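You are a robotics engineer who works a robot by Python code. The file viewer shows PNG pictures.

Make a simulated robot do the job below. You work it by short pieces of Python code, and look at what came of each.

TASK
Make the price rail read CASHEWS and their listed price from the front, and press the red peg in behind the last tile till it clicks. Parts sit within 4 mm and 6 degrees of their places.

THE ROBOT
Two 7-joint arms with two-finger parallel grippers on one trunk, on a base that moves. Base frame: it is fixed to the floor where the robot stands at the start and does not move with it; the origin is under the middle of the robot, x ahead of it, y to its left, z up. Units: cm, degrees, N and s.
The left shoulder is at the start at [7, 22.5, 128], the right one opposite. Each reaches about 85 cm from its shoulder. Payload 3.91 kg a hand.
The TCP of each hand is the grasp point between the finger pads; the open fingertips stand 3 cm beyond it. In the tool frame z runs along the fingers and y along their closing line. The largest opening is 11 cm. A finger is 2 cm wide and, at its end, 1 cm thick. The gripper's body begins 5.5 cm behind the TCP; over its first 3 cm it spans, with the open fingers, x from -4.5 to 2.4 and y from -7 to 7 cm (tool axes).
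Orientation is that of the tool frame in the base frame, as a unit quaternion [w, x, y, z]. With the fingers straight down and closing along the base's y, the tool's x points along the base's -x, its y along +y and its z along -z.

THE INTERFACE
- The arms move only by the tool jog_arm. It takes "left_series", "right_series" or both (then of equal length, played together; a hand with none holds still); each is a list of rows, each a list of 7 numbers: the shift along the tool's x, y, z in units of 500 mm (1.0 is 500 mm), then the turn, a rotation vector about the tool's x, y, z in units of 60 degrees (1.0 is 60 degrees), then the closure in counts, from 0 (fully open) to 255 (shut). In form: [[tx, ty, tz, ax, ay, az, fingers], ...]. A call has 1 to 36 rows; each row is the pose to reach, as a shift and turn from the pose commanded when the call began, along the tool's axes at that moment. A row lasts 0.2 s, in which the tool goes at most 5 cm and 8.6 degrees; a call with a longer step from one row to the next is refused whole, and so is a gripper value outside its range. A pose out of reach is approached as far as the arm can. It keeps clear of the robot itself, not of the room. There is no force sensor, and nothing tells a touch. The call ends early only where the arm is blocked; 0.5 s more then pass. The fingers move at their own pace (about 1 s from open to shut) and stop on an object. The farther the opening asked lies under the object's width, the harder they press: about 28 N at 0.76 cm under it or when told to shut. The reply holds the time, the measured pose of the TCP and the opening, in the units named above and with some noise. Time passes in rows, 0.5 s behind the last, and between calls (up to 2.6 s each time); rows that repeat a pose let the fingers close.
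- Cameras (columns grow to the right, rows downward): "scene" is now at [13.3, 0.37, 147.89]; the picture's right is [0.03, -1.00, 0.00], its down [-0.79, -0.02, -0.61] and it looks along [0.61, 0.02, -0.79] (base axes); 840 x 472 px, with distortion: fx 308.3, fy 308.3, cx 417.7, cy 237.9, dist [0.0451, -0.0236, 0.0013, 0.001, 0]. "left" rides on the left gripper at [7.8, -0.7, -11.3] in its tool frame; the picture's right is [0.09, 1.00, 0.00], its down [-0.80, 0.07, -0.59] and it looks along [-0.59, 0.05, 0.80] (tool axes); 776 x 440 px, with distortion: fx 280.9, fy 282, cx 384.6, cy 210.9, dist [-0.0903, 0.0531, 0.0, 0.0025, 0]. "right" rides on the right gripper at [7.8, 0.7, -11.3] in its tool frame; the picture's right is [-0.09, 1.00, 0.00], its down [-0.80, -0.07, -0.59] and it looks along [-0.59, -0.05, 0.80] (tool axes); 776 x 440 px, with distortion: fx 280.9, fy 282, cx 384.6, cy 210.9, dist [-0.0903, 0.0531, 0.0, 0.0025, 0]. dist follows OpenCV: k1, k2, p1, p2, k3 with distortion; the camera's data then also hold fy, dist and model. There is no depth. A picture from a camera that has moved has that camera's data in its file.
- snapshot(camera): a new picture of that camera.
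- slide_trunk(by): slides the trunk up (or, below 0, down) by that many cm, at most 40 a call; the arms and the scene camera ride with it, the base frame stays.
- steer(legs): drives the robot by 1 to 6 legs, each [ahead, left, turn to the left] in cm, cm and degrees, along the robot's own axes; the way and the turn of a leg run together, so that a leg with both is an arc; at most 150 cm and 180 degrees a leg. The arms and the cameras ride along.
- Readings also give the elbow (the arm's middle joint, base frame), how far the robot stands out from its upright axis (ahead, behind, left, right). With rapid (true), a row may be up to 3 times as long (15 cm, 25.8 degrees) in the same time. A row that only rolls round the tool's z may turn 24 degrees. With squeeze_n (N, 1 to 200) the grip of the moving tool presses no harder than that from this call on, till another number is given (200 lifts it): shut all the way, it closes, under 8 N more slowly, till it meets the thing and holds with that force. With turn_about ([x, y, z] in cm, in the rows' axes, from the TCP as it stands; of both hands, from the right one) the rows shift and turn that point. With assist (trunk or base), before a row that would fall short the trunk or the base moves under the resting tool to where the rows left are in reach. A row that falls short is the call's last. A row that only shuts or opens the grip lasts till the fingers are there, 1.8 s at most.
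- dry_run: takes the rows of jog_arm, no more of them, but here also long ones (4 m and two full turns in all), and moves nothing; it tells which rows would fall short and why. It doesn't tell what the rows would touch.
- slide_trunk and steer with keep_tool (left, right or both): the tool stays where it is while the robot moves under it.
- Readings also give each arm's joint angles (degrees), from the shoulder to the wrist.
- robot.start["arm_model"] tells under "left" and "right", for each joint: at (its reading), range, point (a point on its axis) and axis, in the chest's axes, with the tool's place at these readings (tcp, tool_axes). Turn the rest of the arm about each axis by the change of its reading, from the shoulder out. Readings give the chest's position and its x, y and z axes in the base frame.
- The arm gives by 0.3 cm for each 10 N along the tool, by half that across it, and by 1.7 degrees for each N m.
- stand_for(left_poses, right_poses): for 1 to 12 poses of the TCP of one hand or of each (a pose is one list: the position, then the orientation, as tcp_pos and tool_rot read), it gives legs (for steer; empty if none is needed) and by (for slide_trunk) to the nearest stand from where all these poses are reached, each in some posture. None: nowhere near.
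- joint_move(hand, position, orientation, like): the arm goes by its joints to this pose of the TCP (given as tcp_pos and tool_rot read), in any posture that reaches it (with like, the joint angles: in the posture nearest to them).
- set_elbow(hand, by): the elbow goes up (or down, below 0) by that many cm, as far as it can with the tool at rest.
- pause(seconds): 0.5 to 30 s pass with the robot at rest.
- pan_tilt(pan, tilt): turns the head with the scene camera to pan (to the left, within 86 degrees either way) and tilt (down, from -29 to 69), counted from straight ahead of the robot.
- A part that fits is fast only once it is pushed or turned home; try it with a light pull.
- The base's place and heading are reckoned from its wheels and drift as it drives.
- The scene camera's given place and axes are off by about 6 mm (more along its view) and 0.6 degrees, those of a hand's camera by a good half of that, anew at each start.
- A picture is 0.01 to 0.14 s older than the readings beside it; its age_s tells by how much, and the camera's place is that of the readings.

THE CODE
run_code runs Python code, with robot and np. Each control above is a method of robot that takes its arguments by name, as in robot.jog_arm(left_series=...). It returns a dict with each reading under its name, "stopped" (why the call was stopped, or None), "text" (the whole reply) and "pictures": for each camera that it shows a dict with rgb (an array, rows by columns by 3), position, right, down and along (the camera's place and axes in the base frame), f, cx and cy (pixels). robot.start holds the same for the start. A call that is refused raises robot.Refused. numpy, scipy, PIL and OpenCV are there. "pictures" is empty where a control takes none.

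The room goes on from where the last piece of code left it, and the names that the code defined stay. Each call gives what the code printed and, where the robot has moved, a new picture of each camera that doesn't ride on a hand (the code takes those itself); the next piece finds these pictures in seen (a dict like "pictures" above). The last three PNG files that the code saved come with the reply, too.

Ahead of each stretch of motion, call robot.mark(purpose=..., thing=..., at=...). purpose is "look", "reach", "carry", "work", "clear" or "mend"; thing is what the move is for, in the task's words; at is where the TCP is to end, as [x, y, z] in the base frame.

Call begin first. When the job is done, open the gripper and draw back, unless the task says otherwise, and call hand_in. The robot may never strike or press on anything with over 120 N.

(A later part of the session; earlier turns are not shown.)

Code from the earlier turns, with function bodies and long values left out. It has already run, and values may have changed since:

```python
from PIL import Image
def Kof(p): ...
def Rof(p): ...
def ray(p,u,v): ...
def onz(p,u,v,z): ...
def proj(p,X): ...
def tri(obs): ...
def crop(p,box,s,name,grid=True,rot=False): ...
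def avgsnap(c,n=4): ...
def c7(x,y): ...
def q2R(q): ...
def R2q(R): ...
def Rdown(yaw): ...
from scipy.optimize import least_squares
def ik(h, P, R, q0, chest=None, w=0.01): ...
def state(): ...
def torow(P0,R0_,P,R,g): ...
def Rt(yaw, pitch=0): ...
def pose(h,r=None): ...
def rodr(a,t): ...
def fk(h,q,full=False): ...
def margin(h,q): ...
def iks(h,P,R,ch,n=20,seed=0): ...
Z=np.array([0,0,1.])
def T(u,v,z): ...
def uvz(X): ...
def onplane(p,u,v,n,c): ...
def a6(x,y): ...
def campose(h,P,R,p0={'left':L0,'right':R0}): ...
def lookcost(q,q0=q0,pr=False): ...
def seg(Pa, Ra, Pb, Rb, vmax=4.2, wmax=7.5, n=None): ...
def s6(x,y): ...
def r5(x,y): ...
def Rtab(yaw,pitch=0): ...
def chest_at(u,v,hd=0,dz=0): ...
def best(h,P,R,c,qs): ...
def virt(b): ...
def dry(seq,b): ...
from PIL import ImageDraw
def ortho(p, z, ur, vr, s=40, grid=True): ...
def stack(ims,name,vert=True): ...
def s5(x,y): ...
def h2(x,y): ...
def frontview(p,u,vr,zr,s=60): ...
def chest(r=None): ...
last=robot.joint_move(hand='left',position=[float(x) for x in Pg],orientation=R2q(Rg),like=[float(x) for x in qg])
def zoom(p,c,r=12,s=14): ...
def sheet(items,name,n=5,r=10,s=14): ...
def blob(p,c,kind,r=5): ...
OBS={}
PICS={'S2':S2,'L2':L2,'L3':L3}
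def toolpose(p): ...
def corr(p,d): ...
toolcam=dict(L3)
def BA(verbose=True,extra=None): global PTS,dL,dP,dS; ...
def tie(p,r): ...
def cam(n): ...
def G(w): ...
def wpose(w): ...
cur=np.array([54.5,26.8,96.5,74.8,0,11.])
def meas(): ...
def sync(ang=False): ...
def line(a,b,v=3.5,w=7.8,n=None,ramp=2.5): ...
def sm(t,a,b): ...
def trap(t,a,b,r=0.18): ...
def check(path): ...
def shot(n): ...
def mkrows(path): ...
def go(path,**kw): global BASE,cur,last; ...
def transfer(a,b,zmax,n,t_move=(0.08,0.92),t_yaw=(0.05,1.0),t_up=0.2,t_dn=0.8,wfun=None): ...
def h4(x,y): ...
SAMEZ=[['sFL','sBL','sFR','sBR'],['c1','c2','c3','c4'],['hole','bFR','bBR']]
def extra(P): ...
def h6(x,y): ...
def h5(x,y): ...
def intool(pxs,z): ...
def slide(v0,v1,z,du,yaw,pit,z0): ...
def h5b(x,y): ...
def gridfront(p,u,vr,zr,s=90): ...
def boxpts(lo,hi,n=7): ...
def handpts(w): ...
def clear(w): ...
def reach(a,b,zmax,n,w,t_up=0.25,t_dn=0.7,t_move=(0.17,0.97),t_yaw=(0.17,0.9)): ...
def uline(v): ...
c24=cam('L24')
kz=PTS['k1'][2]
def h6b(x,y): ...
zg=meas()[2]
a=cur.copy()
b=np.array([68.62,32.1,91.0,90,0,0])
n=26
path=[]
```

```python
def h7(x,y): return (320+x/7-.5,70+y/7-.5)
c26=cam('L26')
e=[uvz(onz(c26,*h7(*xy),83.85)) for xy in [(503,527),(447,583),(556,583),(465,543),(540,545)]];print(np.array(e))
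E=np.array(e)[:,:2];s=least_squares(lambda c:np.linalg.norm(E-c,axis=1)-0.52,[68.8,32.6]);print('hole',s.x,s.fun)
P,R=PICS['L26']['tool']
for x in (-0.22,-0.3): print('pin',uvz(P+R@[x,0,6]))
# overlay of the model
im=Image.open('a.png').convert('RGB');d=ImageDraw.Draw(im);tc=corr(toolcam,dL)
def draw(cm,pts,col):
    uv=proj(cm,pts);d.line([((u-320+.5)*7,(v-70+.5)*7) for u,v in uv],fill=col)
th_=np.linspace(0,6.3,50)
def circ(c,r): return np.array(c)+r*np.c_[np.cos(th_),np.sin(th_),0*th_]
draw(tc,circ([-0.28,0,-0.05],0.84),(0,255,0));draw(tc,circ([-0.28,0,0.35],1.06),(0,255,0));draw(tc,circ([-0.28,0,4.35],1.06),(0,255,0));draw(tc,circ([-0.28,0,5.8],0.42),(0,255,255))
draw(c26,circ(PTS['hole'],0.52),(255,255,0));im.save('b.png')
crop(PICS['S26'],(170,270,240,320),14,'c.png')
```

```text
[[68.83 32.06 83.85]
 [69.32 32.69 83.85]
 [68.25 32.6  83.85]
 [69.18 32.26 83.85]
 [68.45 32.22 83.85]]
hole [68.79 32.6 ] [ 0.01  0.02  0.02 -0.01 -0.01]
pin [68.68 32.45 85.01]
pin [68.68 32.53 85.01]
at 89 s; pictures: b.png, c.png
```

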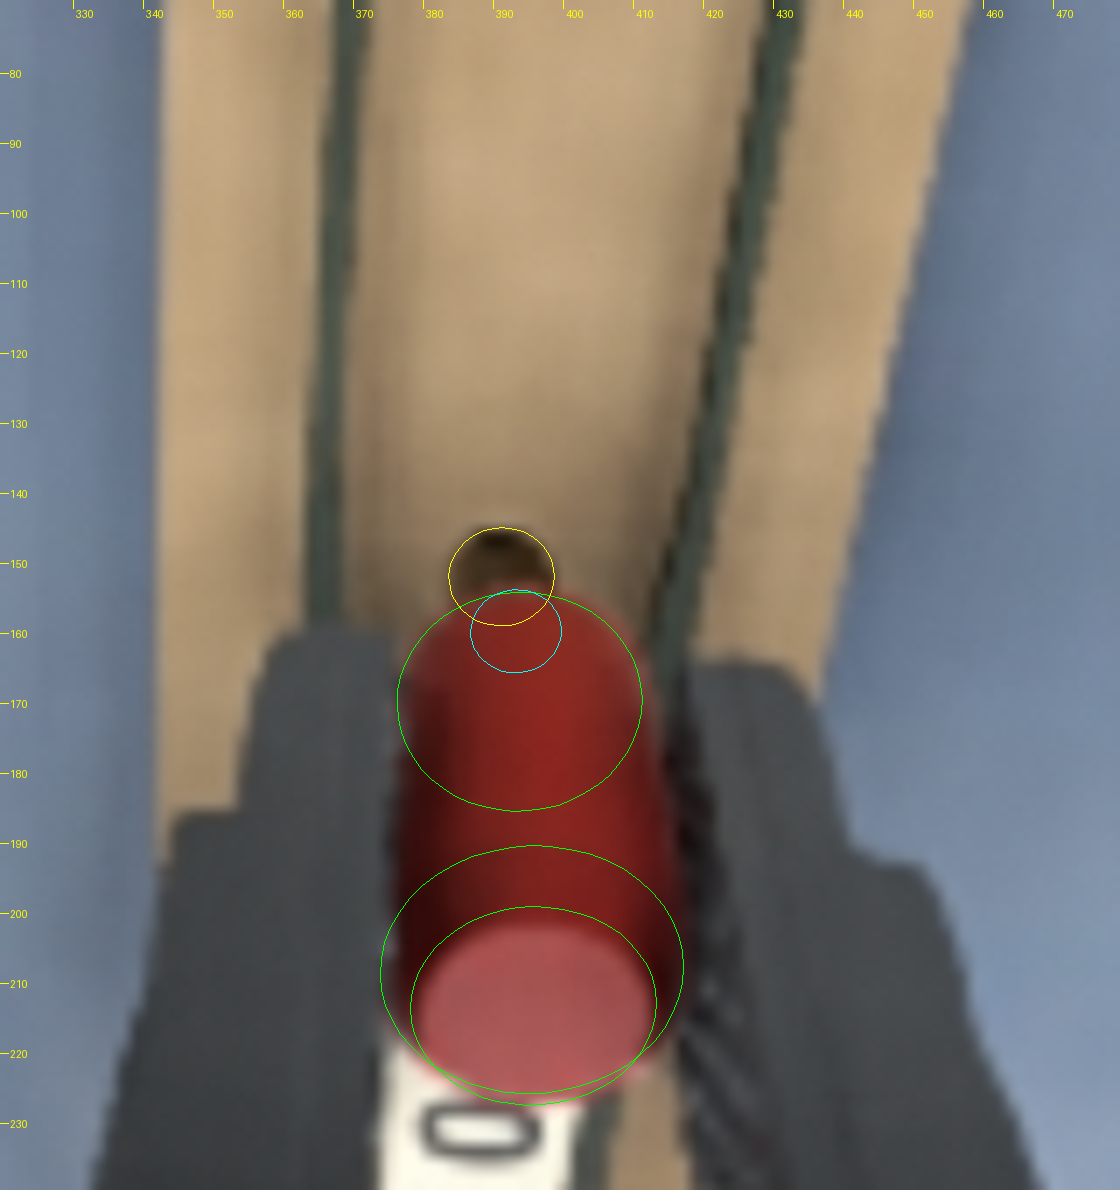

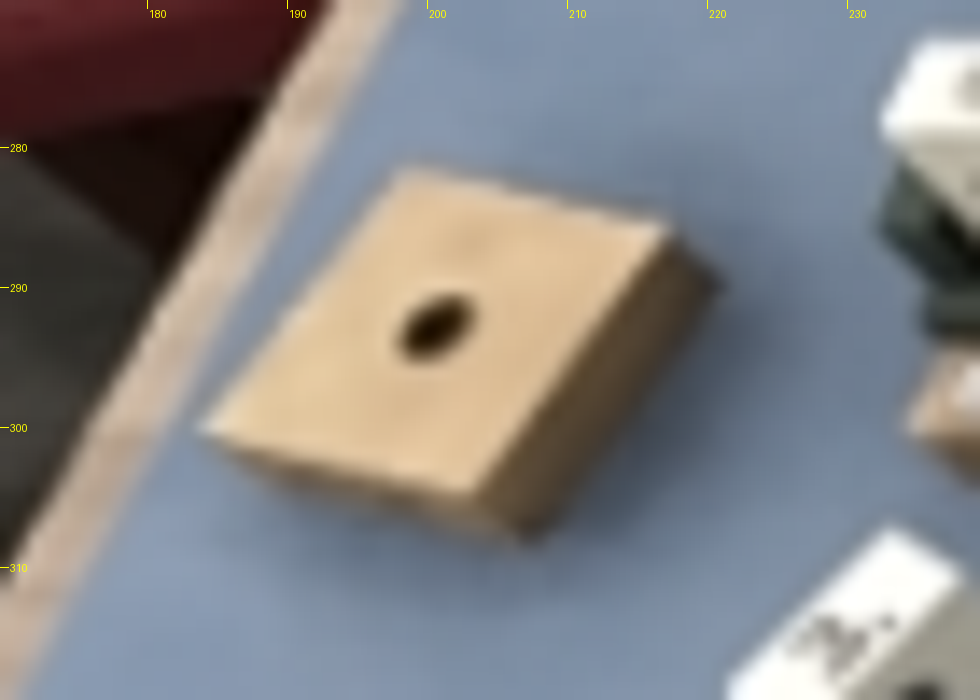

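```python
u0,v0=cur[0]+0.08,cur[1]+0.08
path=[np.array([u0,v0,z,90,0,0]) for z in (90.75,90.35,89.95,89.55,89.2,88.95)]
robot.mark(purpose='work',thing='red peg',at=[float(x) for x in T(68.79,32.3,88.1)])
go(path);c27=shot('L27');crop(c27,(320,70,480,240),7,'a.png');print(last['chest position'],last['right_tcp_pos'])
```

```text
t 90.5 stopped None 
 cmd  [68.7  32.18 88.95 90.    0.    0.  ] 
 meas [68.77 32.28 89.53 89.84 -0.07  2.07  0.09] 
 q [95.2, 40.1, -120.9, 96.0, -62.1, 1.1, -124.8] elbow [ 51.85  51.7  129.36]
[23.51, 4.21, 128.17] [57.18, -51.51, 115.12]
at 91 s; pictures: scene, a.png
```

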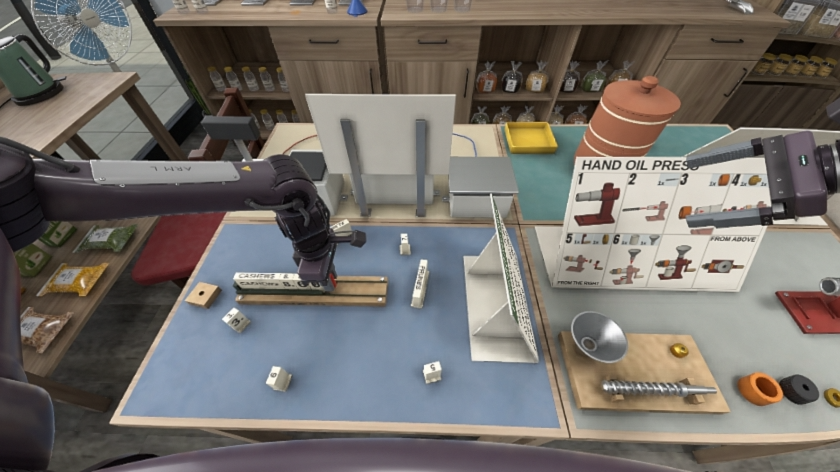

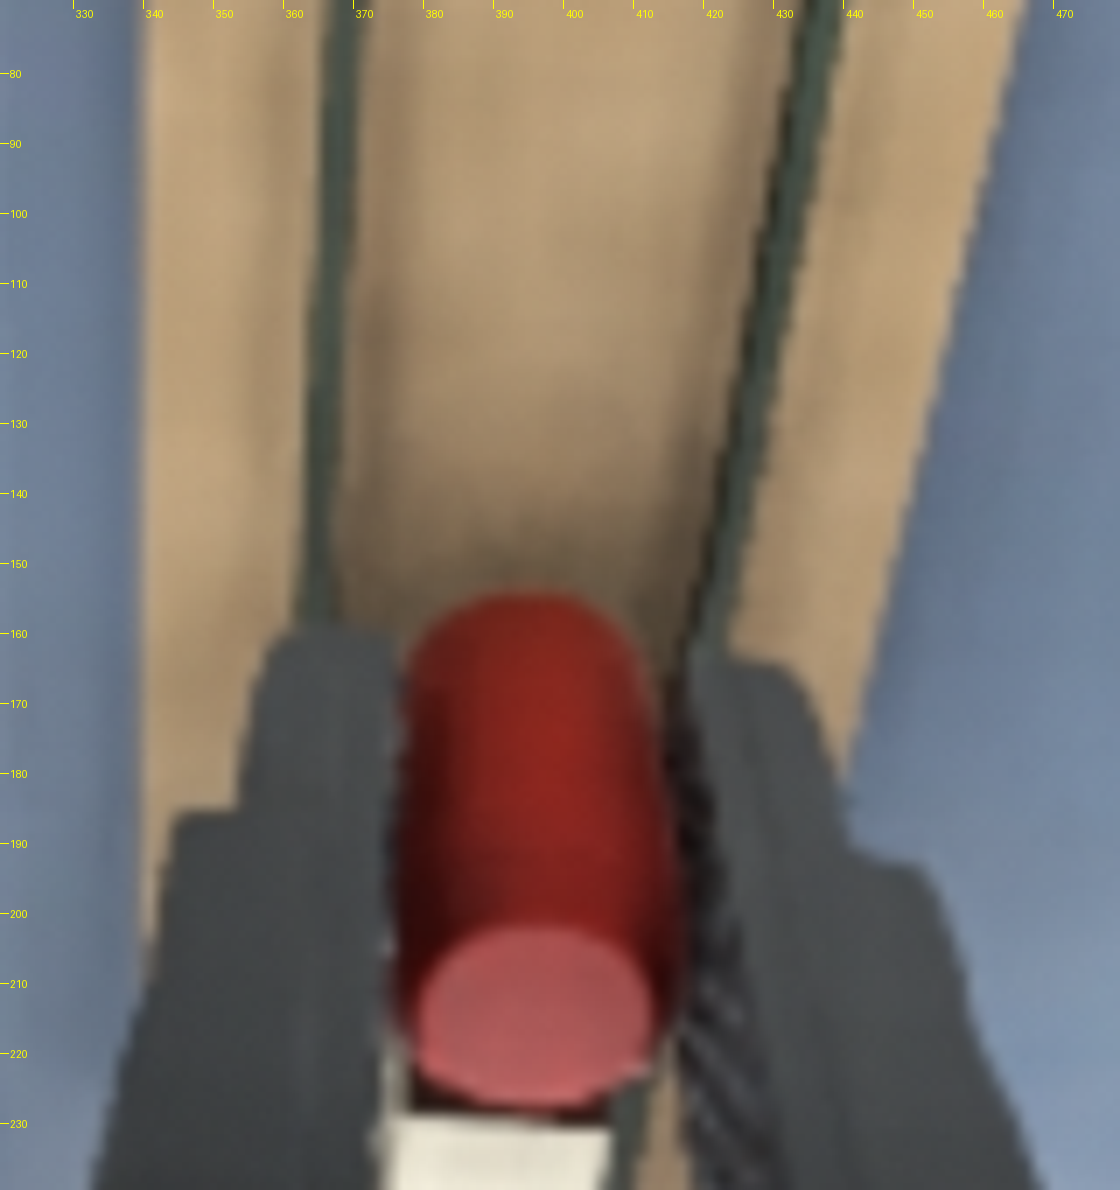

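```python
stack([zoom(PICS[n],(394,158),18,14) for n in ('L25','L26','L27')],'a.png',False)
PICS['S27']=avgsnap('scene',10);stack([zoom(PICS[n],(329,283),16,16) for n in ('S24','S26','S27')],'b.png',False)
OBS['L24','k4']=h4(542,347);OBS['L25','k4']=h6b(399,352);OBS['L24','k4b']=h4(548,324);OBS['L25','k4b']=h6b(418,291)
OBS['L25','pt']=(395.6,213.9)
SAMEZ[-1].append('k4')
def extra(P): return np.r_[(P['bFR'][:2]-P['tFR'][:2])/0.02,(P['c1'][2]-87.25)/0.15,(P['k4'][:2]-P['k4b'][:2])/0.02]
OBS['L26','hole']=tuple(proj(cam('L26'),T(68.79,32.6,83.85))[0])
BA(False,extra)
for n in ['hole','pt','k1','k2','k3','k4','k4b','tFR']: print(n,uvz(PTS[n]))
P,R=toolpose(corr(PICS['L25'],dP['L25']));print('peg top in tool',R.T@(PTS['pt']-P),'block centre',R.T@(np.mean([PTS['k%d'%i] for i in (1,2,3,4)],0)-P),dL)
for n in ('L25','L26','L27'):
    a_=PICS[n]['rgb'][148:160,391:397].astype(float);print(n,((a_[...,0]-a_[...,1])/a_.sum(2)).mean(1).round(2))
```

```text
hole [68.79 32.6  83.85]
pt [67.27 62.28 88.07]
k1 [65.41 65.19 83.7 ]
k2 [64.42 60.31 83.72]
k3 [69.2  59.28 83.73]
k4 [70.28 64.13 83.72]
k4b [70.28 64.13 81.75]
tFR [65.26 19.88 82.05]
peg top in tool [-0.29  0.03 -0.  ] block centre [-0.22  0.09  4.35] [-0.49 -0.19  0.43 -0.35  0.22  0.23]
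L25 [0.07 0.07 0.07 0.07 0.08 0.11 0.17 0.29 0.43 0.46 0.47 0.46]
L26 [0.14 0.14 0.14 0.16 0.18 0.19 0.23 0.32 0.39 0.42 0.43 0.44]
L27 [0.07 0.07 0.07 0.07 0.09 0.12 0.18 0.3  0.4  0.44 0.44 0.44]
at 91 s; pictures: a.png, b.png
```

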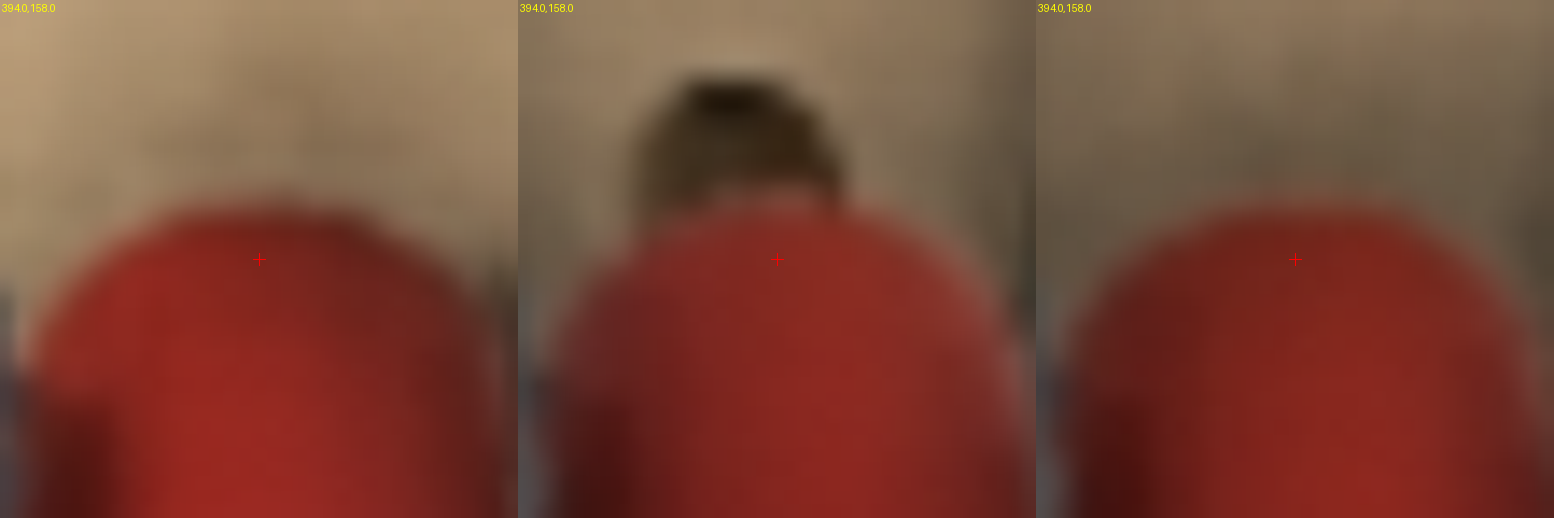

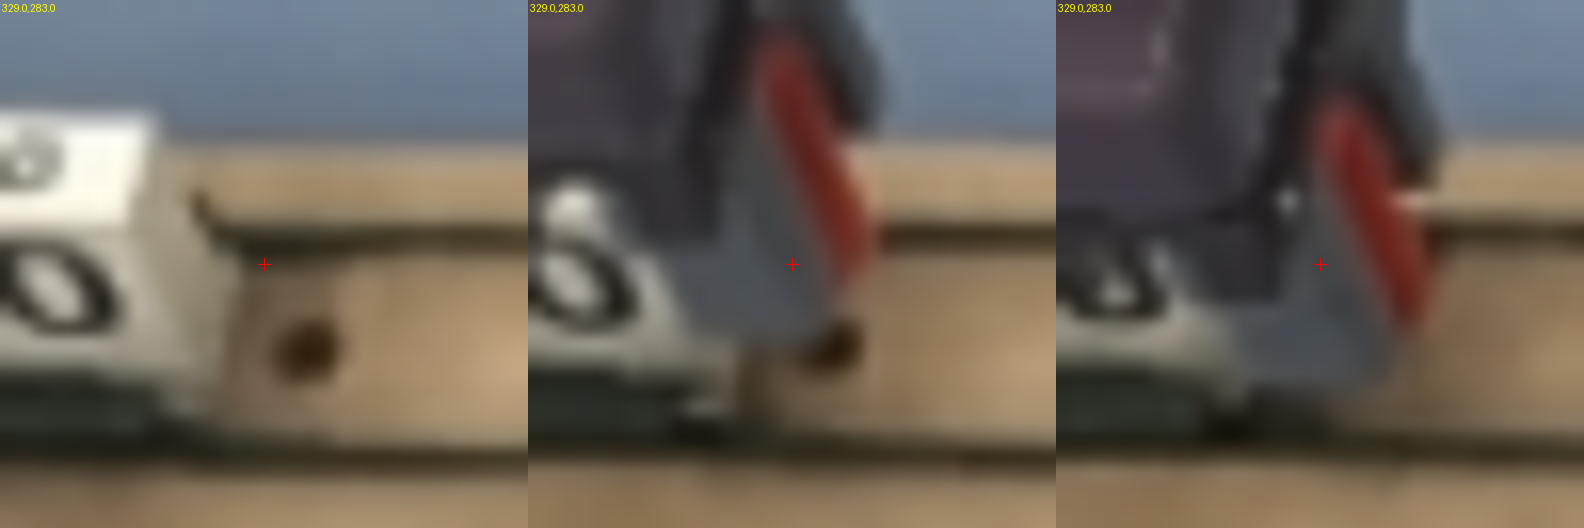

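```python
u0,v0=cur[0]+0.02,cur[1]+0.06
path=[np.array([u0,v0,z,90,0,0]) for z in (88.8,88.6,88.45,88.35)]
go(path);c28=shot('L28');crop(c28,(320,70,480,240),7,'a.png');print(last['chest position'],last['right_tcp_pos'])
```

```text
t 91.5 stopped None 
 cmd  [68.72 32.24 88.35 90.    0.    0.  ] 
 meas [68.81 32.28 89.51 89.84 -0.07  2.07  0.09] 
 q [95.1, 39.9, -120.8, 95.5, -62.1, 1.4, -125.0] elbow [ 52.05  51.51 129.27]
[23.39, 4.11, 128.19] [57.17, -51.49, 115.11]
at 92 s; pictures: scene, a.png
```

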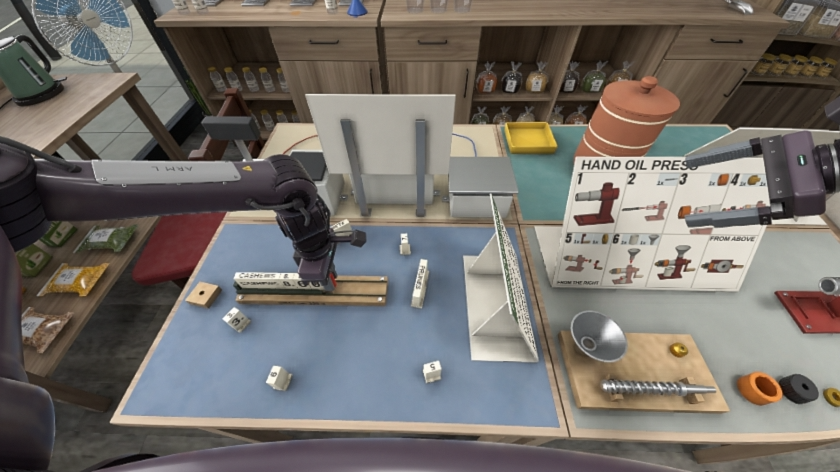

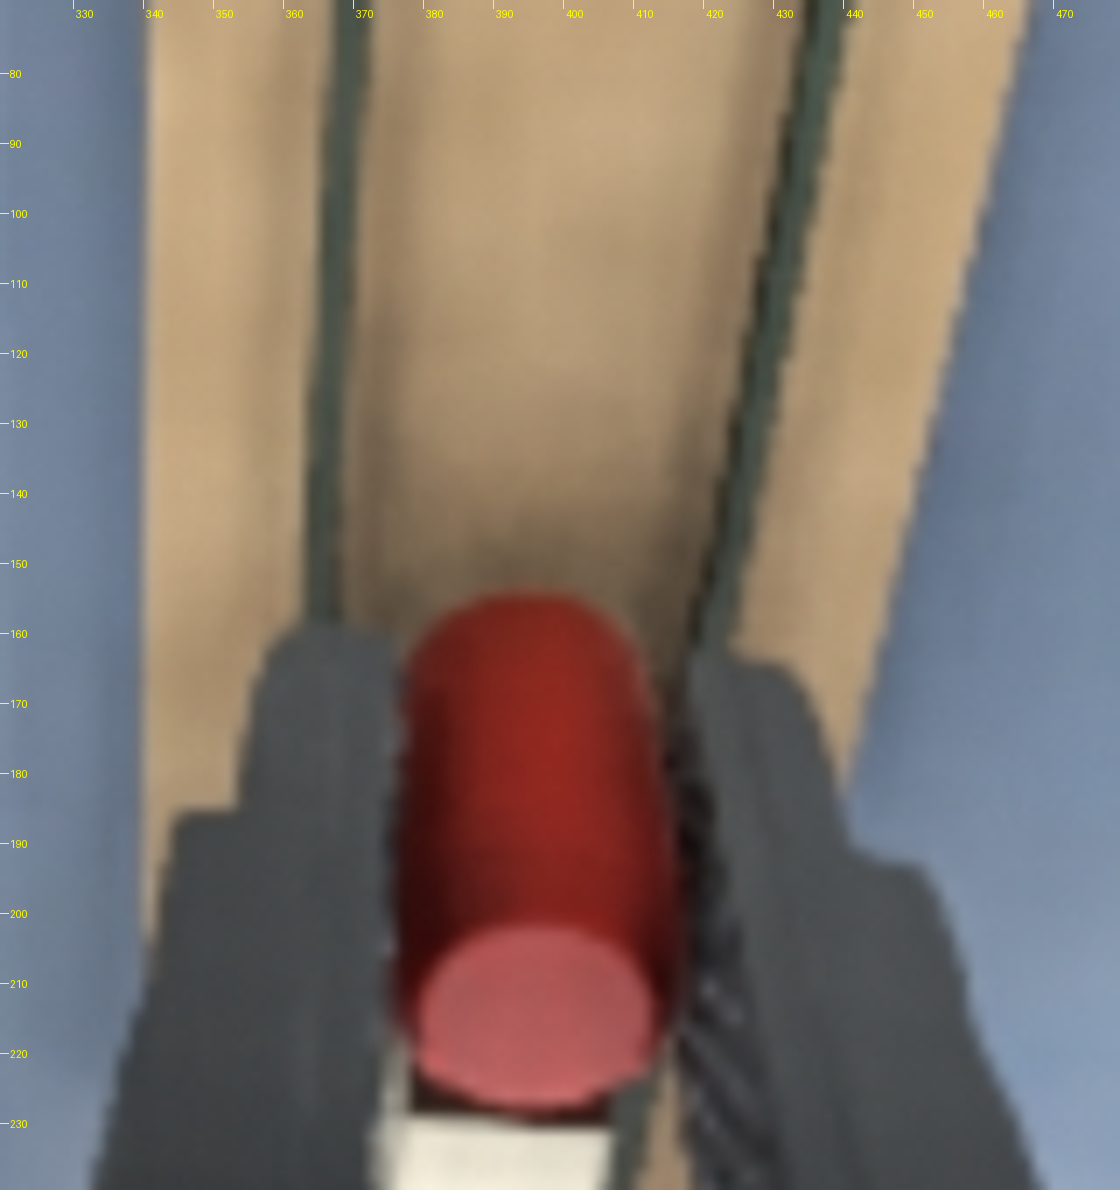

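```python
from scipy.ndimage import map_coordinates as mc
tc=corr(toolcam,dL)
def redness(p): a=p['rgb'].astype(float);return (a[...,0]-a[...,1])
def edge_along(img,p0,p1,n=80):
    t=np.linspace(0,1,n);P=np.outer(1-t,p0)+np.outer(t,p1);v=mc(img,[P[:,1],P[:,0]],order=3)
    lo,hi=v[:n//6].mean(),v[-n//6:].mean();f=np.clip((v-lo)/(hi-lo),-.2,1.2);k=1-f.mean();return np.array(p0)*(1-k)+np.array(p1)*k
for n in ('L25','L27','L28'):
    a=PICS[n]['rgb'].astype(float);img=a[...,1];pts=[]
    for ang in np.radians(np.arange(-62,63,6)):
        d=np.array([np.sin(ang)*1.08,-np.cos(ang)]);c0=np.array([393.8,169.5])
        pts.append(edge_along(img,c0+d*12.3,c0+d*19.3))
    for z in (4.15,4.35):
        Q=np.array([onplane(tc,*q,Z,z)[:2] for q in pts]);s=least_squares(lambda c:np.linalg.norm(Q-c[:2],axis=1)-c[2],[-.3,0,1]);print(n,z,s.x.round(3),np.abs(s.fun).max().round(3))
# top face
for n in ('L27','L28'):
    img=PICS[n]['rgb'].astype(float)[...,1];pts=[]
    for ang in np.radians(np.arange(-95,96,10)):
        d=np.array([np.sin(ang)*16.6,-np.cos(ang)*12.7]);c0=np.array([395.6,214]);u_=d/np.linalg.norm(d)
        pts.append(edge_along(img,c0+d-2.7*u_,c0+d+2.7*u_))
    for z in (-0.2,0,0.2):
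        Q=np.array([onplane(tc,*q,Z,z)[:2] for q in pts]);s=least_squares(lambda c:np.linalg.norm(Q-c[:2],axis=1)-c[2],[-.3,0,1]);print(n,'top',z,s.x.round(3),np.abs(s.fun).max().round(3))
# rail edges in the tool frame
for n,zt in (('L26',91.01),('L28',89.51)):
    a=PICS[n]['rgb'].astype(float);img=a[...,0]-a[...,2];L=[];Rr=[];cm=cam(n)
    for v in np.arange(24,31.5,0.5):
        for uu,lst in ((72.2,L),(65.35,Rr)):
            q=edge_along(img,proj(cm,T(uu-.3,v,83.85))[0],proj(cm,T(uu+.3,v,83.85))[0]);lst.append(onplane(tc,*q,Z,zt-83.85)[:2])
    L=np.array(L);Rr=np.array(Rr);fl=np.polyfit(L[:,0],L[:,1],1);fr=np.polyfit(Rr[:,0],Rr[:,1],1);print(n,'edges y at x=-0.3',np.polyval(fl,-.3).round(3),np.polyval(fr,-.3).round(3),'centre',((np.polyval(fl,-.3)+np.polyval(fr,-.3))/2).round(3))
```

```text
L25 4.15 [-0.14  0.02  1.03] 0.033
L25 4.35 [-0.24  0.04  1.05] 0.034
L27 4.15 [-0.13 -0.    1.01] 0.025
L27 4.35 [-0.23  0.01  1.02] 0.025
L28 4.15 [-0.12 -0.    1.  ] 0.027
L28 4.35 [-0.22  0.01  1.01] 0.028
L27 top -0.2 [-0.24  0.01  0.77] 0.026
L27 top 0 [-0.39  0.03  0.79] 0.026
L27 top 0.2 [-0.54  0.05  0.8 ] 0.027
L28 top -0.2 [-0.24  0.01  0.77] 0.028
L28 top 0 [-0.39  0.03  0.79] 0.028
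L28 top 0.2 [-0.54  0.05  0.8 ] 0.029
code60:7: RuntimeWarning: invalid value encountered in divide
  lo,hi=v[:n//6].mean(),v[-n//6:].mean();f=np.clip((v-lo)/(hi-lo),-.2,1.2);k=1-f.mean();return np.array(p0)*(1-k)+np.array(p1)*k
Traceback (most recent call last):
  File "code60", line 29, in <module>
    L=np.array(L);Rr=np.array(Rr);fl=np.polyfit(L[:,0],L[:,1],1);fr=np.polyfit(Rr[:,0],Rr[:,1],1);print(n,'edges y at x=-0.3',np.polyval(fl,-.3).round(3),np.polyval(fr,-.3).round(3),'centre',((np.polyval(fl,-.3)+np.polyval(fr,-.3))/2).round(3))
                                     ~~~~~~~~~~^^^^^^^^^^^^^^^^^
numpy.linalg.LinAlgError: SVD did not converge in Linear Least Squares
at 92 s; pictures: none, as the robot has not moved
```

```python
for n,zt in (('L26',91.01),('L27',89.53),('L28',89.51)):
    a=PICS[n]['rgb'].astype(float);img=a[...,0]-a[...,2];L=[];Rr=[];cm=cam(n)
    for v in np.arange(25.5,32.5,0.5):
        for uu,lst in ((72.2,L),(65.35,Rr)):
            q=edge_along(img,proj(cm,T(uu-.35,v,83.85))[0],proj(cm,T(uu+.35,v,83.85))[0]);lst.append(onplane(tc,*q,Z,zt-83.85)[:2])
    L=np.array(L);Rr=np.array(Rr);fl=np.polyfit(L[:,0],L[:,1],1);fr=np.polyfit(Rr[:,0],Rr[:,1],1);print(n,'edges y at x=-0.3',np.polyval(fl,-.3).round(3),np.polyval(fr,-.3).round(3),'centre',((np.polyval(fl,-.3)+np.polyval(fr,-.3))/2).round(3),'slopes',fl[0].round(4),fr[0].round(4))
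# hole in the tool frame at the hover, and tile's top edge in both pictures
a=PICS['L26']['rgb'].astype(float)[...,1];pts=[]
for ang in np.radians(np.arange(-85,76,10)):
    d=np.array([np.sin(ang),-np.cos(ang)*0.93]);c0=np.array([390.8,151.6]);pts.append(edge_along(a,c0+d*5,c0+d*10))
Q=np.array([onplane(tc,*q,Z,91.01-83.85)[:2] for q in pts]);s=least_squares(lambda c:np.linalg.norm(Q-c[:2],axis=1)-c[2],[-.3,0,.5]);print('hole in tool, hover',s.x.round(3))
for n in ('L7','L12','L18','L22'):
    cm=cam(n);a=PICS[n]['rgb'].astype(float)[...,1];pts=[]
    for ang in np.radians(np.arange(0,360,15)):
        d=T(np.cos(ang),np.sin(ang),0);h_=PTS['hole'];pts.append(edge_along(a,proj(cm,h_+d*.36)[0],proj(cm,h_+d*.7)[0]))
    Q=np.array([uvz(onz(cm,*q,83.85))[:2] for q in pts]);s=least_squares(lambda c:np.linalg.norm(Q-c[:2],axis=1)-c[2],[68.8,32.6,.5]);print(n,s.x.round(3),np.abs(s.fun).max().round(3))
stack([ortho(cam('L7'),83.85,(67.3,70.3),(31,34),200,False),ortho(cam('L12'),83.85,(67.3,70.3),(31,34),200,False),ortho(cam('L26'),83.85,(67.3,70.3),(31,34),200,False)],'a.png',False)
im=np.array(Image.open('a.png')).astype(float);Image.fromarray((255*(im/255)**0.55).astype(np.uint8)).save('a.png')
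```

```text
L26 edges y at x=-0.3 -3.494 3.264 centre -0.115 slopes 0.0025 0.003
L27 edges y at x=-0.3 -3.446 3.322 centre -0.062 slopes -0.0028 0.0027
L28 edges y at x=-0.3 -3.42 3.361 centre -0.03 slopes 0.0003 0.0026
hole in tool, hover [-0.34 -0.13  0.49]
L7 [68.79 32.59  0.52] 0.016
L12 [68.78 32.59  0.52] 0.022
L18 [68.8  32.57  0.53] 0.024
L22 [68.82 32.54  0.53] 0.011
at 92 s; pictures: a.png
```

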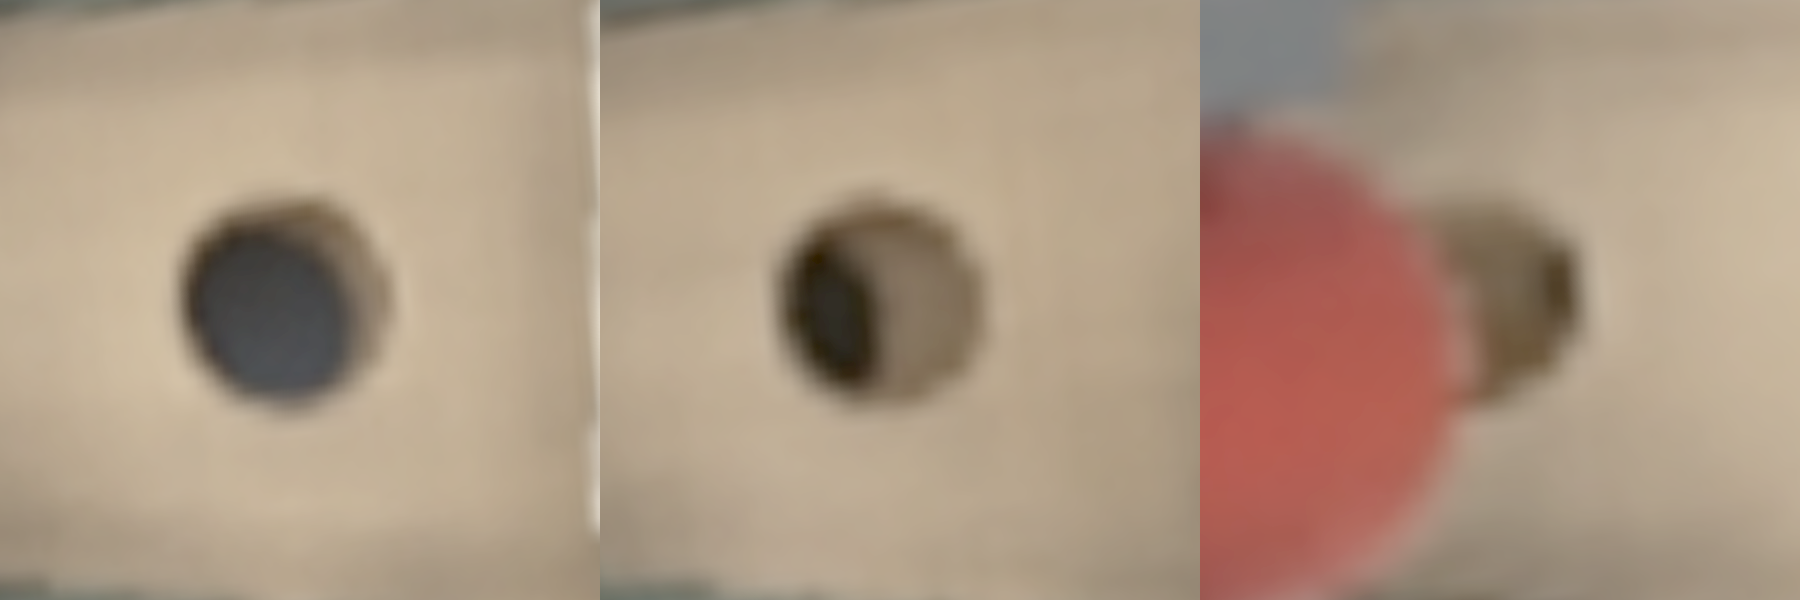

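```python
robot.mark(purpose='mend',thing='red peg',at=[float(x) for x in T(68.82,32.38,88.1)])
path=[np.array(w,float) for w in [[68.72,32.22,89.0,90,0,0],[68.73,32.25,89.5,90,0,0],[68.74,32.29,89.7,90,0,0]]]
go(path);c29=shot('L29')
def railfit(n):
    zt=PICS[n]['tool'][0][2];a=PICS[n]['rgb'].astype(float);img=a[...,0]-a[...,2];L=[];Rr=[];cm=cam(n)
    for v in np.arange(25.5,32.5,0.5):
        for uu,lst in ((72.2,L),(65.35,Rr)):
            q=edge_along(img,proj(cm,T(uu-.35,v,83.85))[0],proj(cm,T(uu+.35,v,83.85))[0]);lst.append(onplane(tc,*q,Z,zt-83.85)[:2])
    L=np.array(L);Rr=np.array(Rr);yc=(np.polyval(np.polyfit(L[:,0],L[:,1],1),-.3)+np.polyval(np.polyfit(Rr[:,0],Rr[:,1],1),-.3))/2
    pts=[edge_along(a[...,1],(u,224.5+(u-390)*.04+2.5),(u,224.5+(u-390)*.04+9)) for u in (380,382,402,404)]
    xt=np.mean([onplane(tc,*q,Z,zt-89.2)[0] for q in pts])
    P,R=PICS[n]['tool']
    print(n,'rail centre y',yc.round(3),'tile edge x',xt.round(3),'pin by readings',uvz(P+R@[-.26,.01,5.7]))
for n in ('L27','L28','L29'): railfit(n)
crop(c29,(320,70,480,240),7,'a.png')
```

```text
t 92.5 stopped None 
 cmd  [68.74 32.29 89.7  90.    0.    0.  ] 
 meas [68.85 32.39 89.87 89.77  0.14  2.07 -0.19] 
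 q [95.8, 40.5, -120.6, 96.5, -62.9, 1.5, -124.8] elbow [ 51.83  51.7  129.56]
L27 rail centre y -0.062 tile edge x -1.61 pin by readings [68.76 32.54 83.83]
L28 rail centre y -0.03 tile edge x -1.606 pin by readings [68.8  32.54 83.81]
L29 rail centre y 0.027 tile edge x -1.865 pin by readings [68.82 32.67 84.17]
at 93 s; pictures: scene, a.png
```

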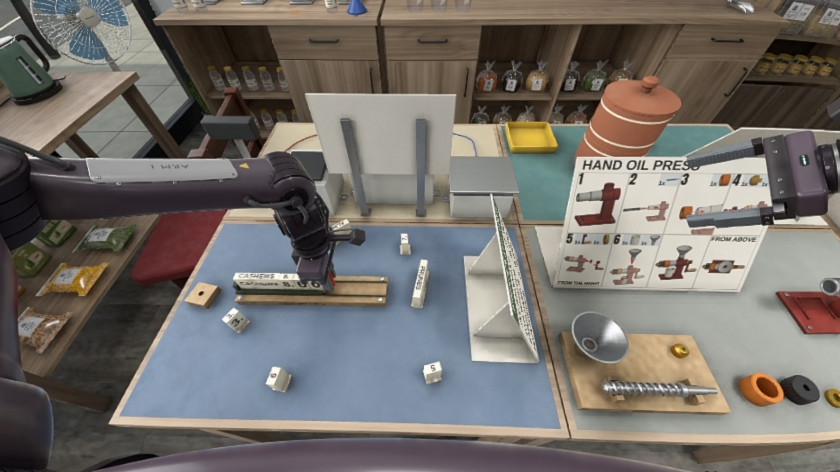

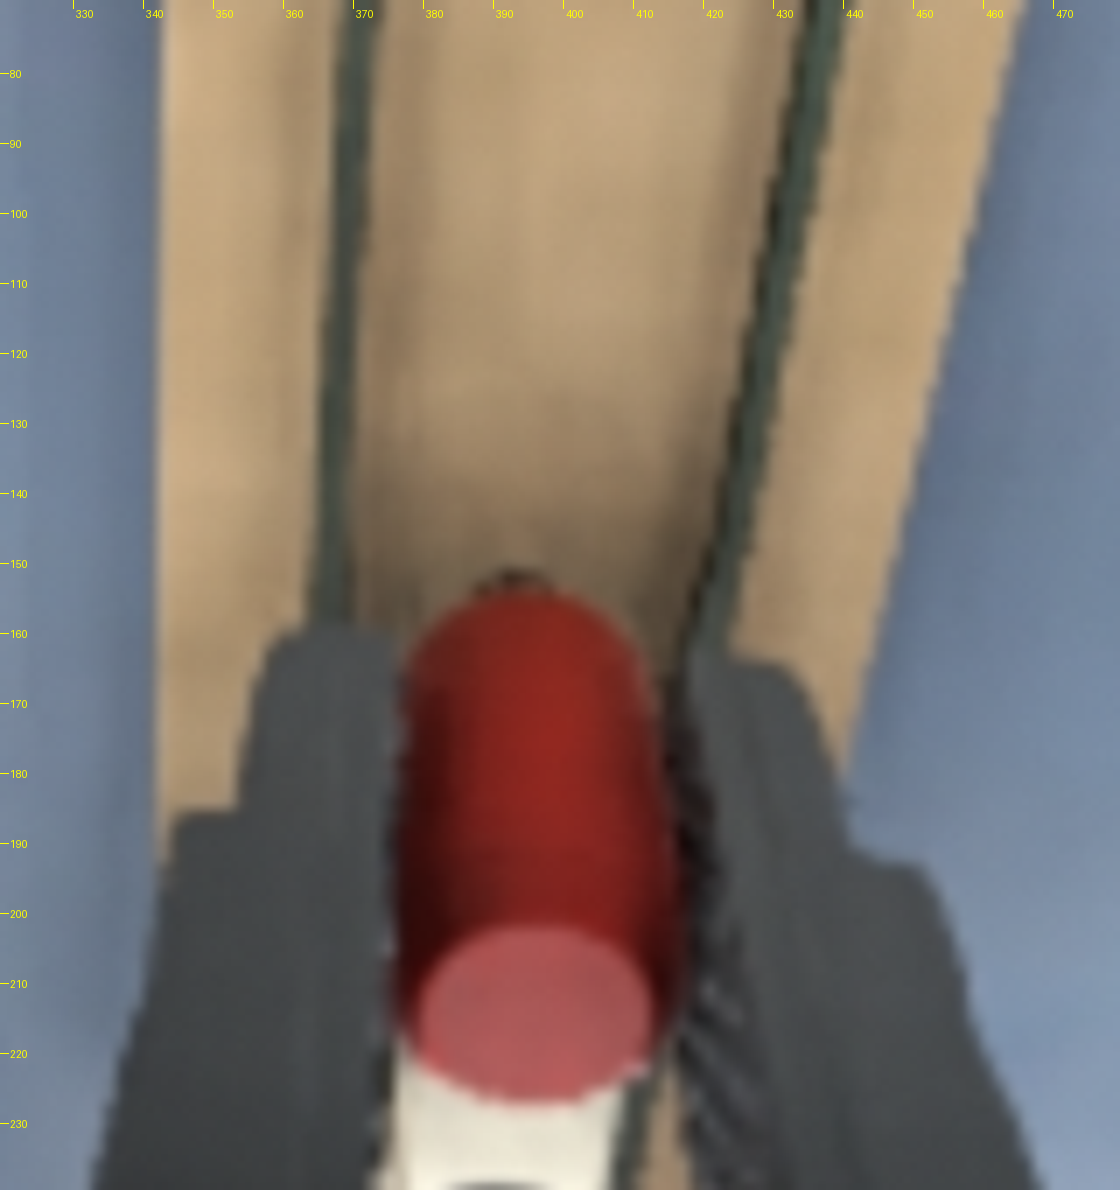

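```python
a=PICS['L29']['rgb'].astype(float)[...,1]
print(a[146:156,391:396].mean(1).round(0),onplane(tc,393,150.4,Z,6.02))
path=[np.array([cur[0],cur[1],z,90,0,0]) for z in (89.5,89.3,89.1,88.9)]
go(path);c30=shot('L30');railfit('L30');crop(c30,(320,70,480,240),7,'a.png')
```

```text
[109. 108. 108. 107.  99.  74.  54.  53.  51.  45.] [ 0.27 -0.07  6.02]
t 93.8 stopped None 
 cmd  [68.74 32.29 88.9  90.    0.    0.  ] 
 meas [68.86 32.44 89.04 90.    0.52  2.07 -0.33] 
 q [94.8, 39.8, -120.9, 95.4, -62.3, 0.9, -124.9] elbow [ 52.27  51.86 129.  ]
L30 rail centre y 0.012 tile edge x -1.233 pin by readings [68.83 32.75 83.34]
at 94 s; pictures: scene, a.png
```

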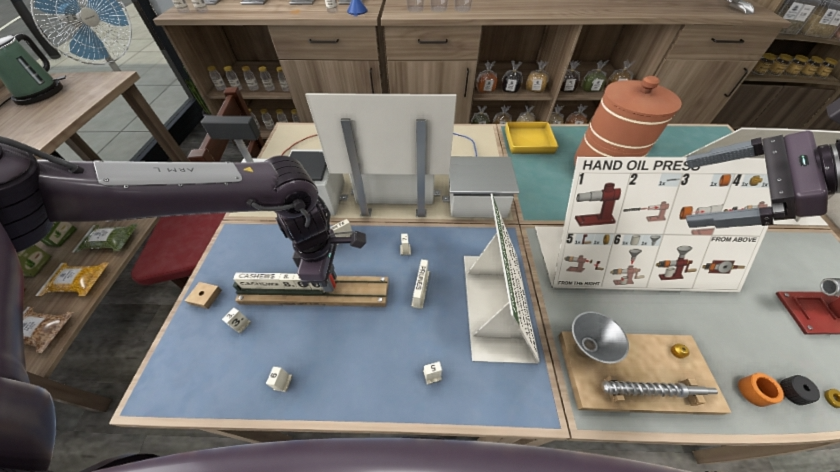

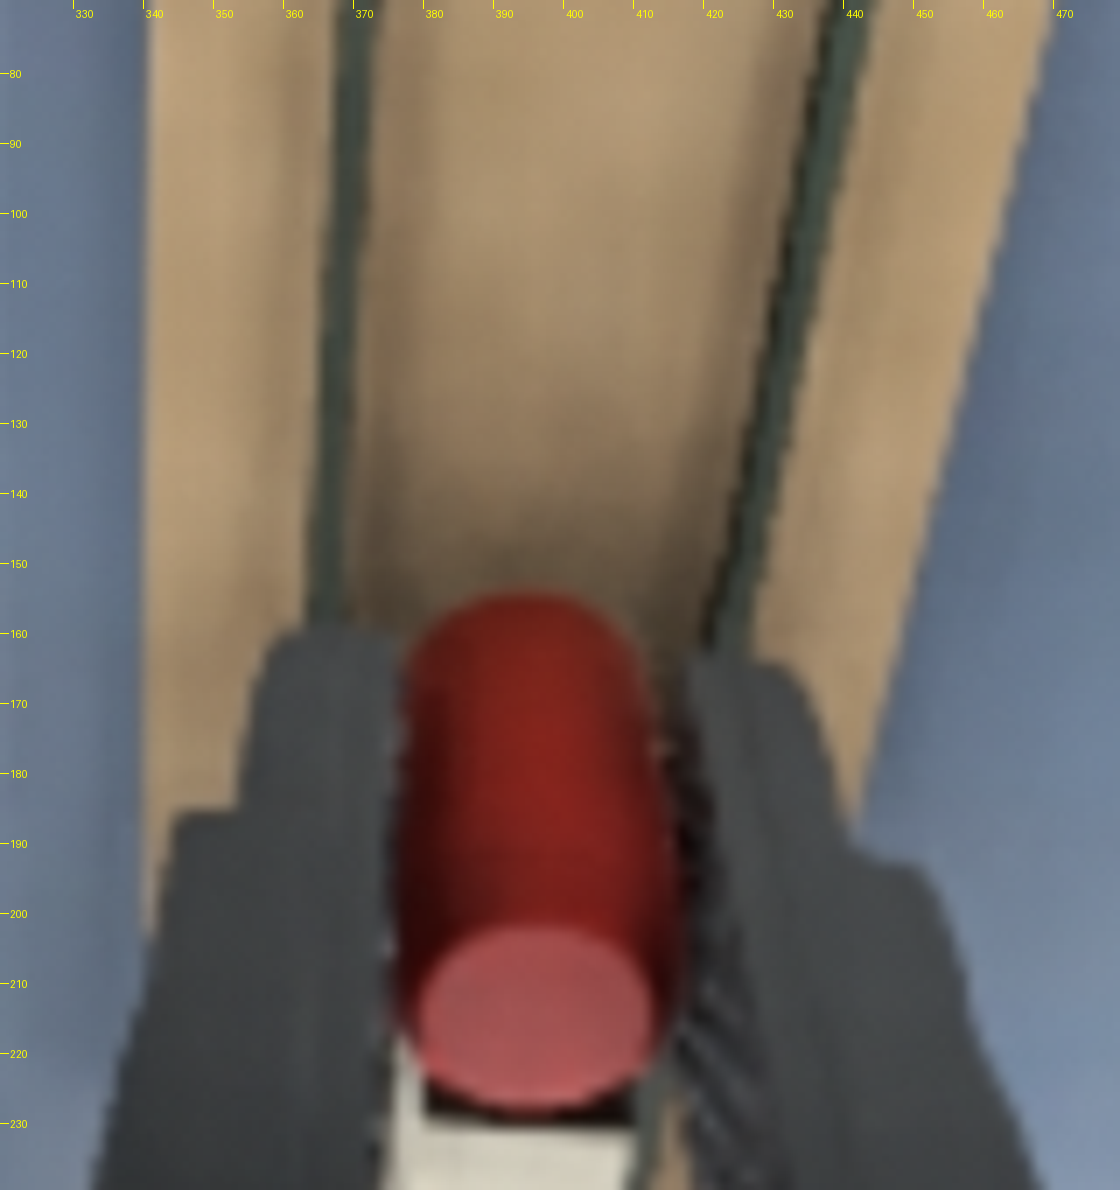

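```python
robot.mark(purpose='work',thing='red peg',at=[float(x) for x in T(68.84,32.4,88.1)])
path=[np.array([cur[0],cur[1],z,90,0,0]) for z in (88.6,88.25,87.9,87.55,87.2,86.95)]
go(path);c31=shot('L31');railfit('L31');crop(c31,(320,70,480,240),7,'a.png');print(last['chest position'])
```

```text
t 95.2 stopped None 
 cmd  [68.74 32.29 86.95 90.    0.    0.  ] 
 meas [68.79 32.33 88.12 90.09  0.51  2.07  0.09] 
 q [93.3, 39.1, -121.2, 94.0, -61.1, 0.2, -125.5] elbow [ 52.54  51.21 128.62]
L31 rail centre y 0.029 tile edge x -0.434 pin by readings [68.79 32.65 82.42]
[23.46, 4.12, 128.09]
at 95 s; pictures: scene, a.png
```

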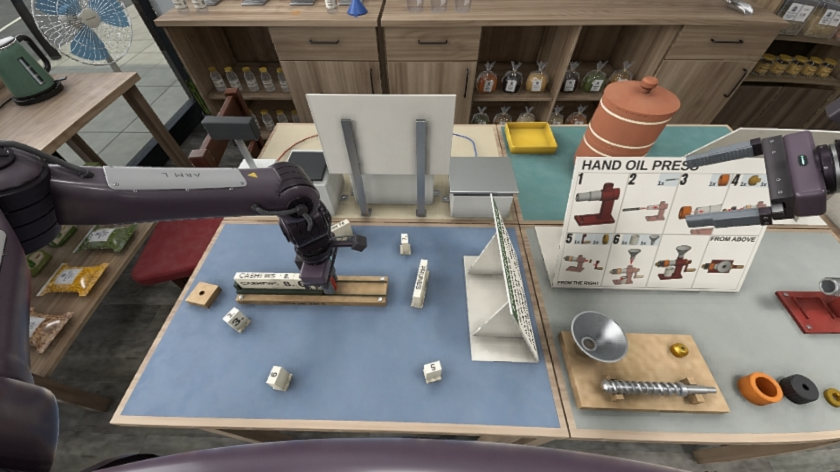

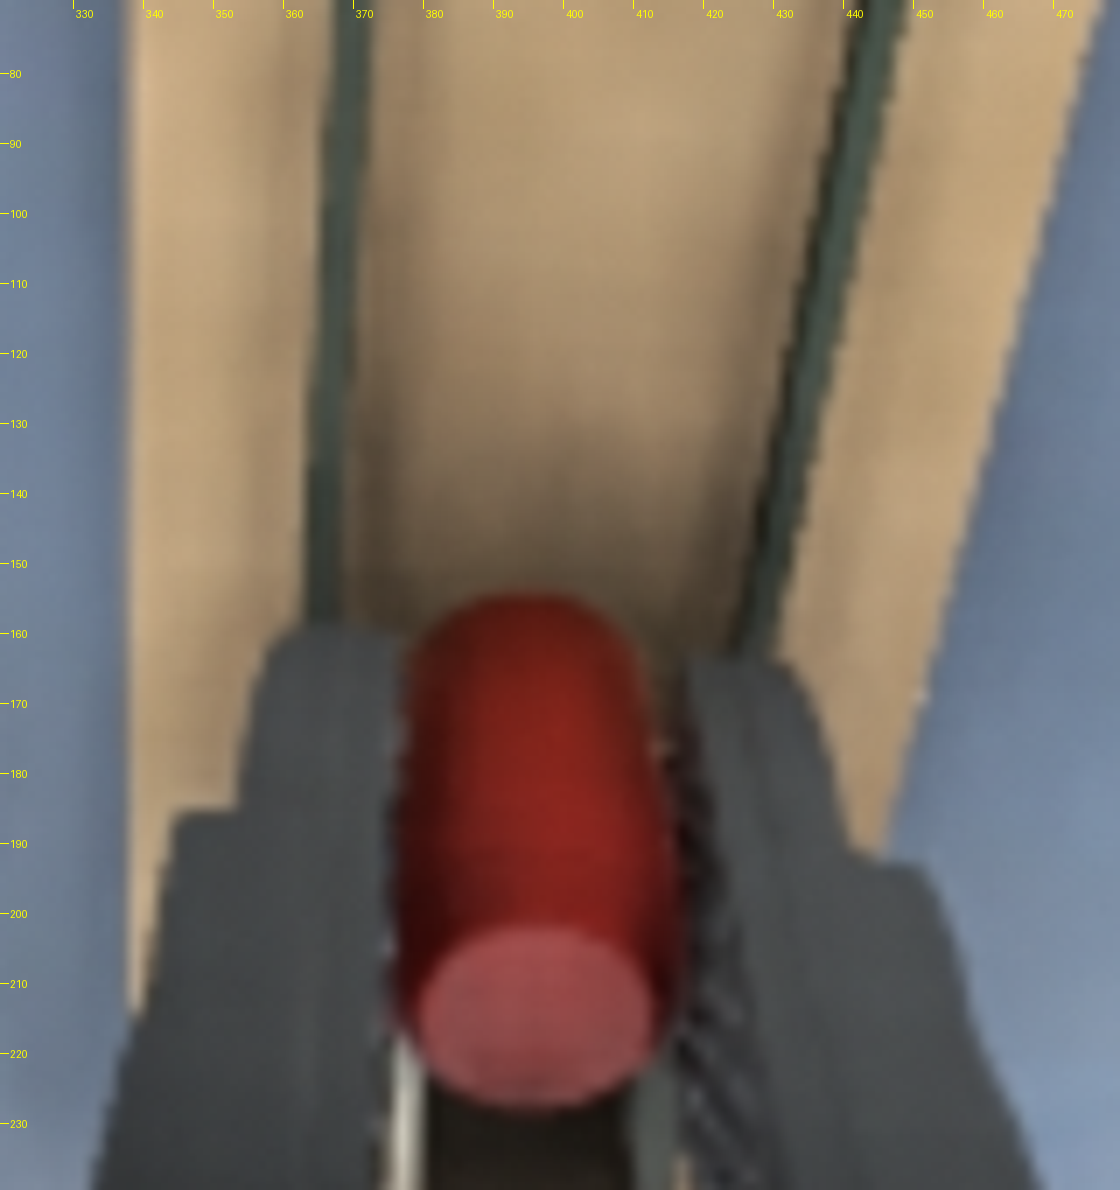

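```python
path=[np.array([cur[0],cur[1],z,90,0,0]) for z in (87.4,87.85,88.15,88.33)]
go(path);c32=shot('L32');crop(c32,(320,70,480,240),7,'a.png');print(last['chest position'])
for n in ('L30','L31','L32'):
    a=PICS[n]['rgb'].astype(float);img=a[...,0]-a[...,2];w=[]
    for row in range(80,140,6):
        r_=img[row];l=np.argmax(r_[320:380]>5)+320;rr=500-np.argmax(r_[500:420:-1]>5)
        w.append(edge_along(img,(rr-5,row),(rr+5,row))[0]-edge_along(img,(l-5,row),(l+5,row))[0])
    print(n,'board width px',np.mean(w).round(2))
```

```text
t 96.3 stopped None 
 cmd  [68.74 32.29 88.33 90.    0.    0.  ] 
 meas [68.84 32.4  88.26 89.93  0.25  2.07  0.04] 
 q [93.8, 40.0, -121.0, 95.5, -61.3, -0.1, -125.2] elbow [ 52.33  51.79 128.58]
[23.99, 4.09, 127.99]
L30 board width px 120.63
L31 board width px 129.35
L32 board width px 128.21
at 96 s; pictures: scene, a.png
```

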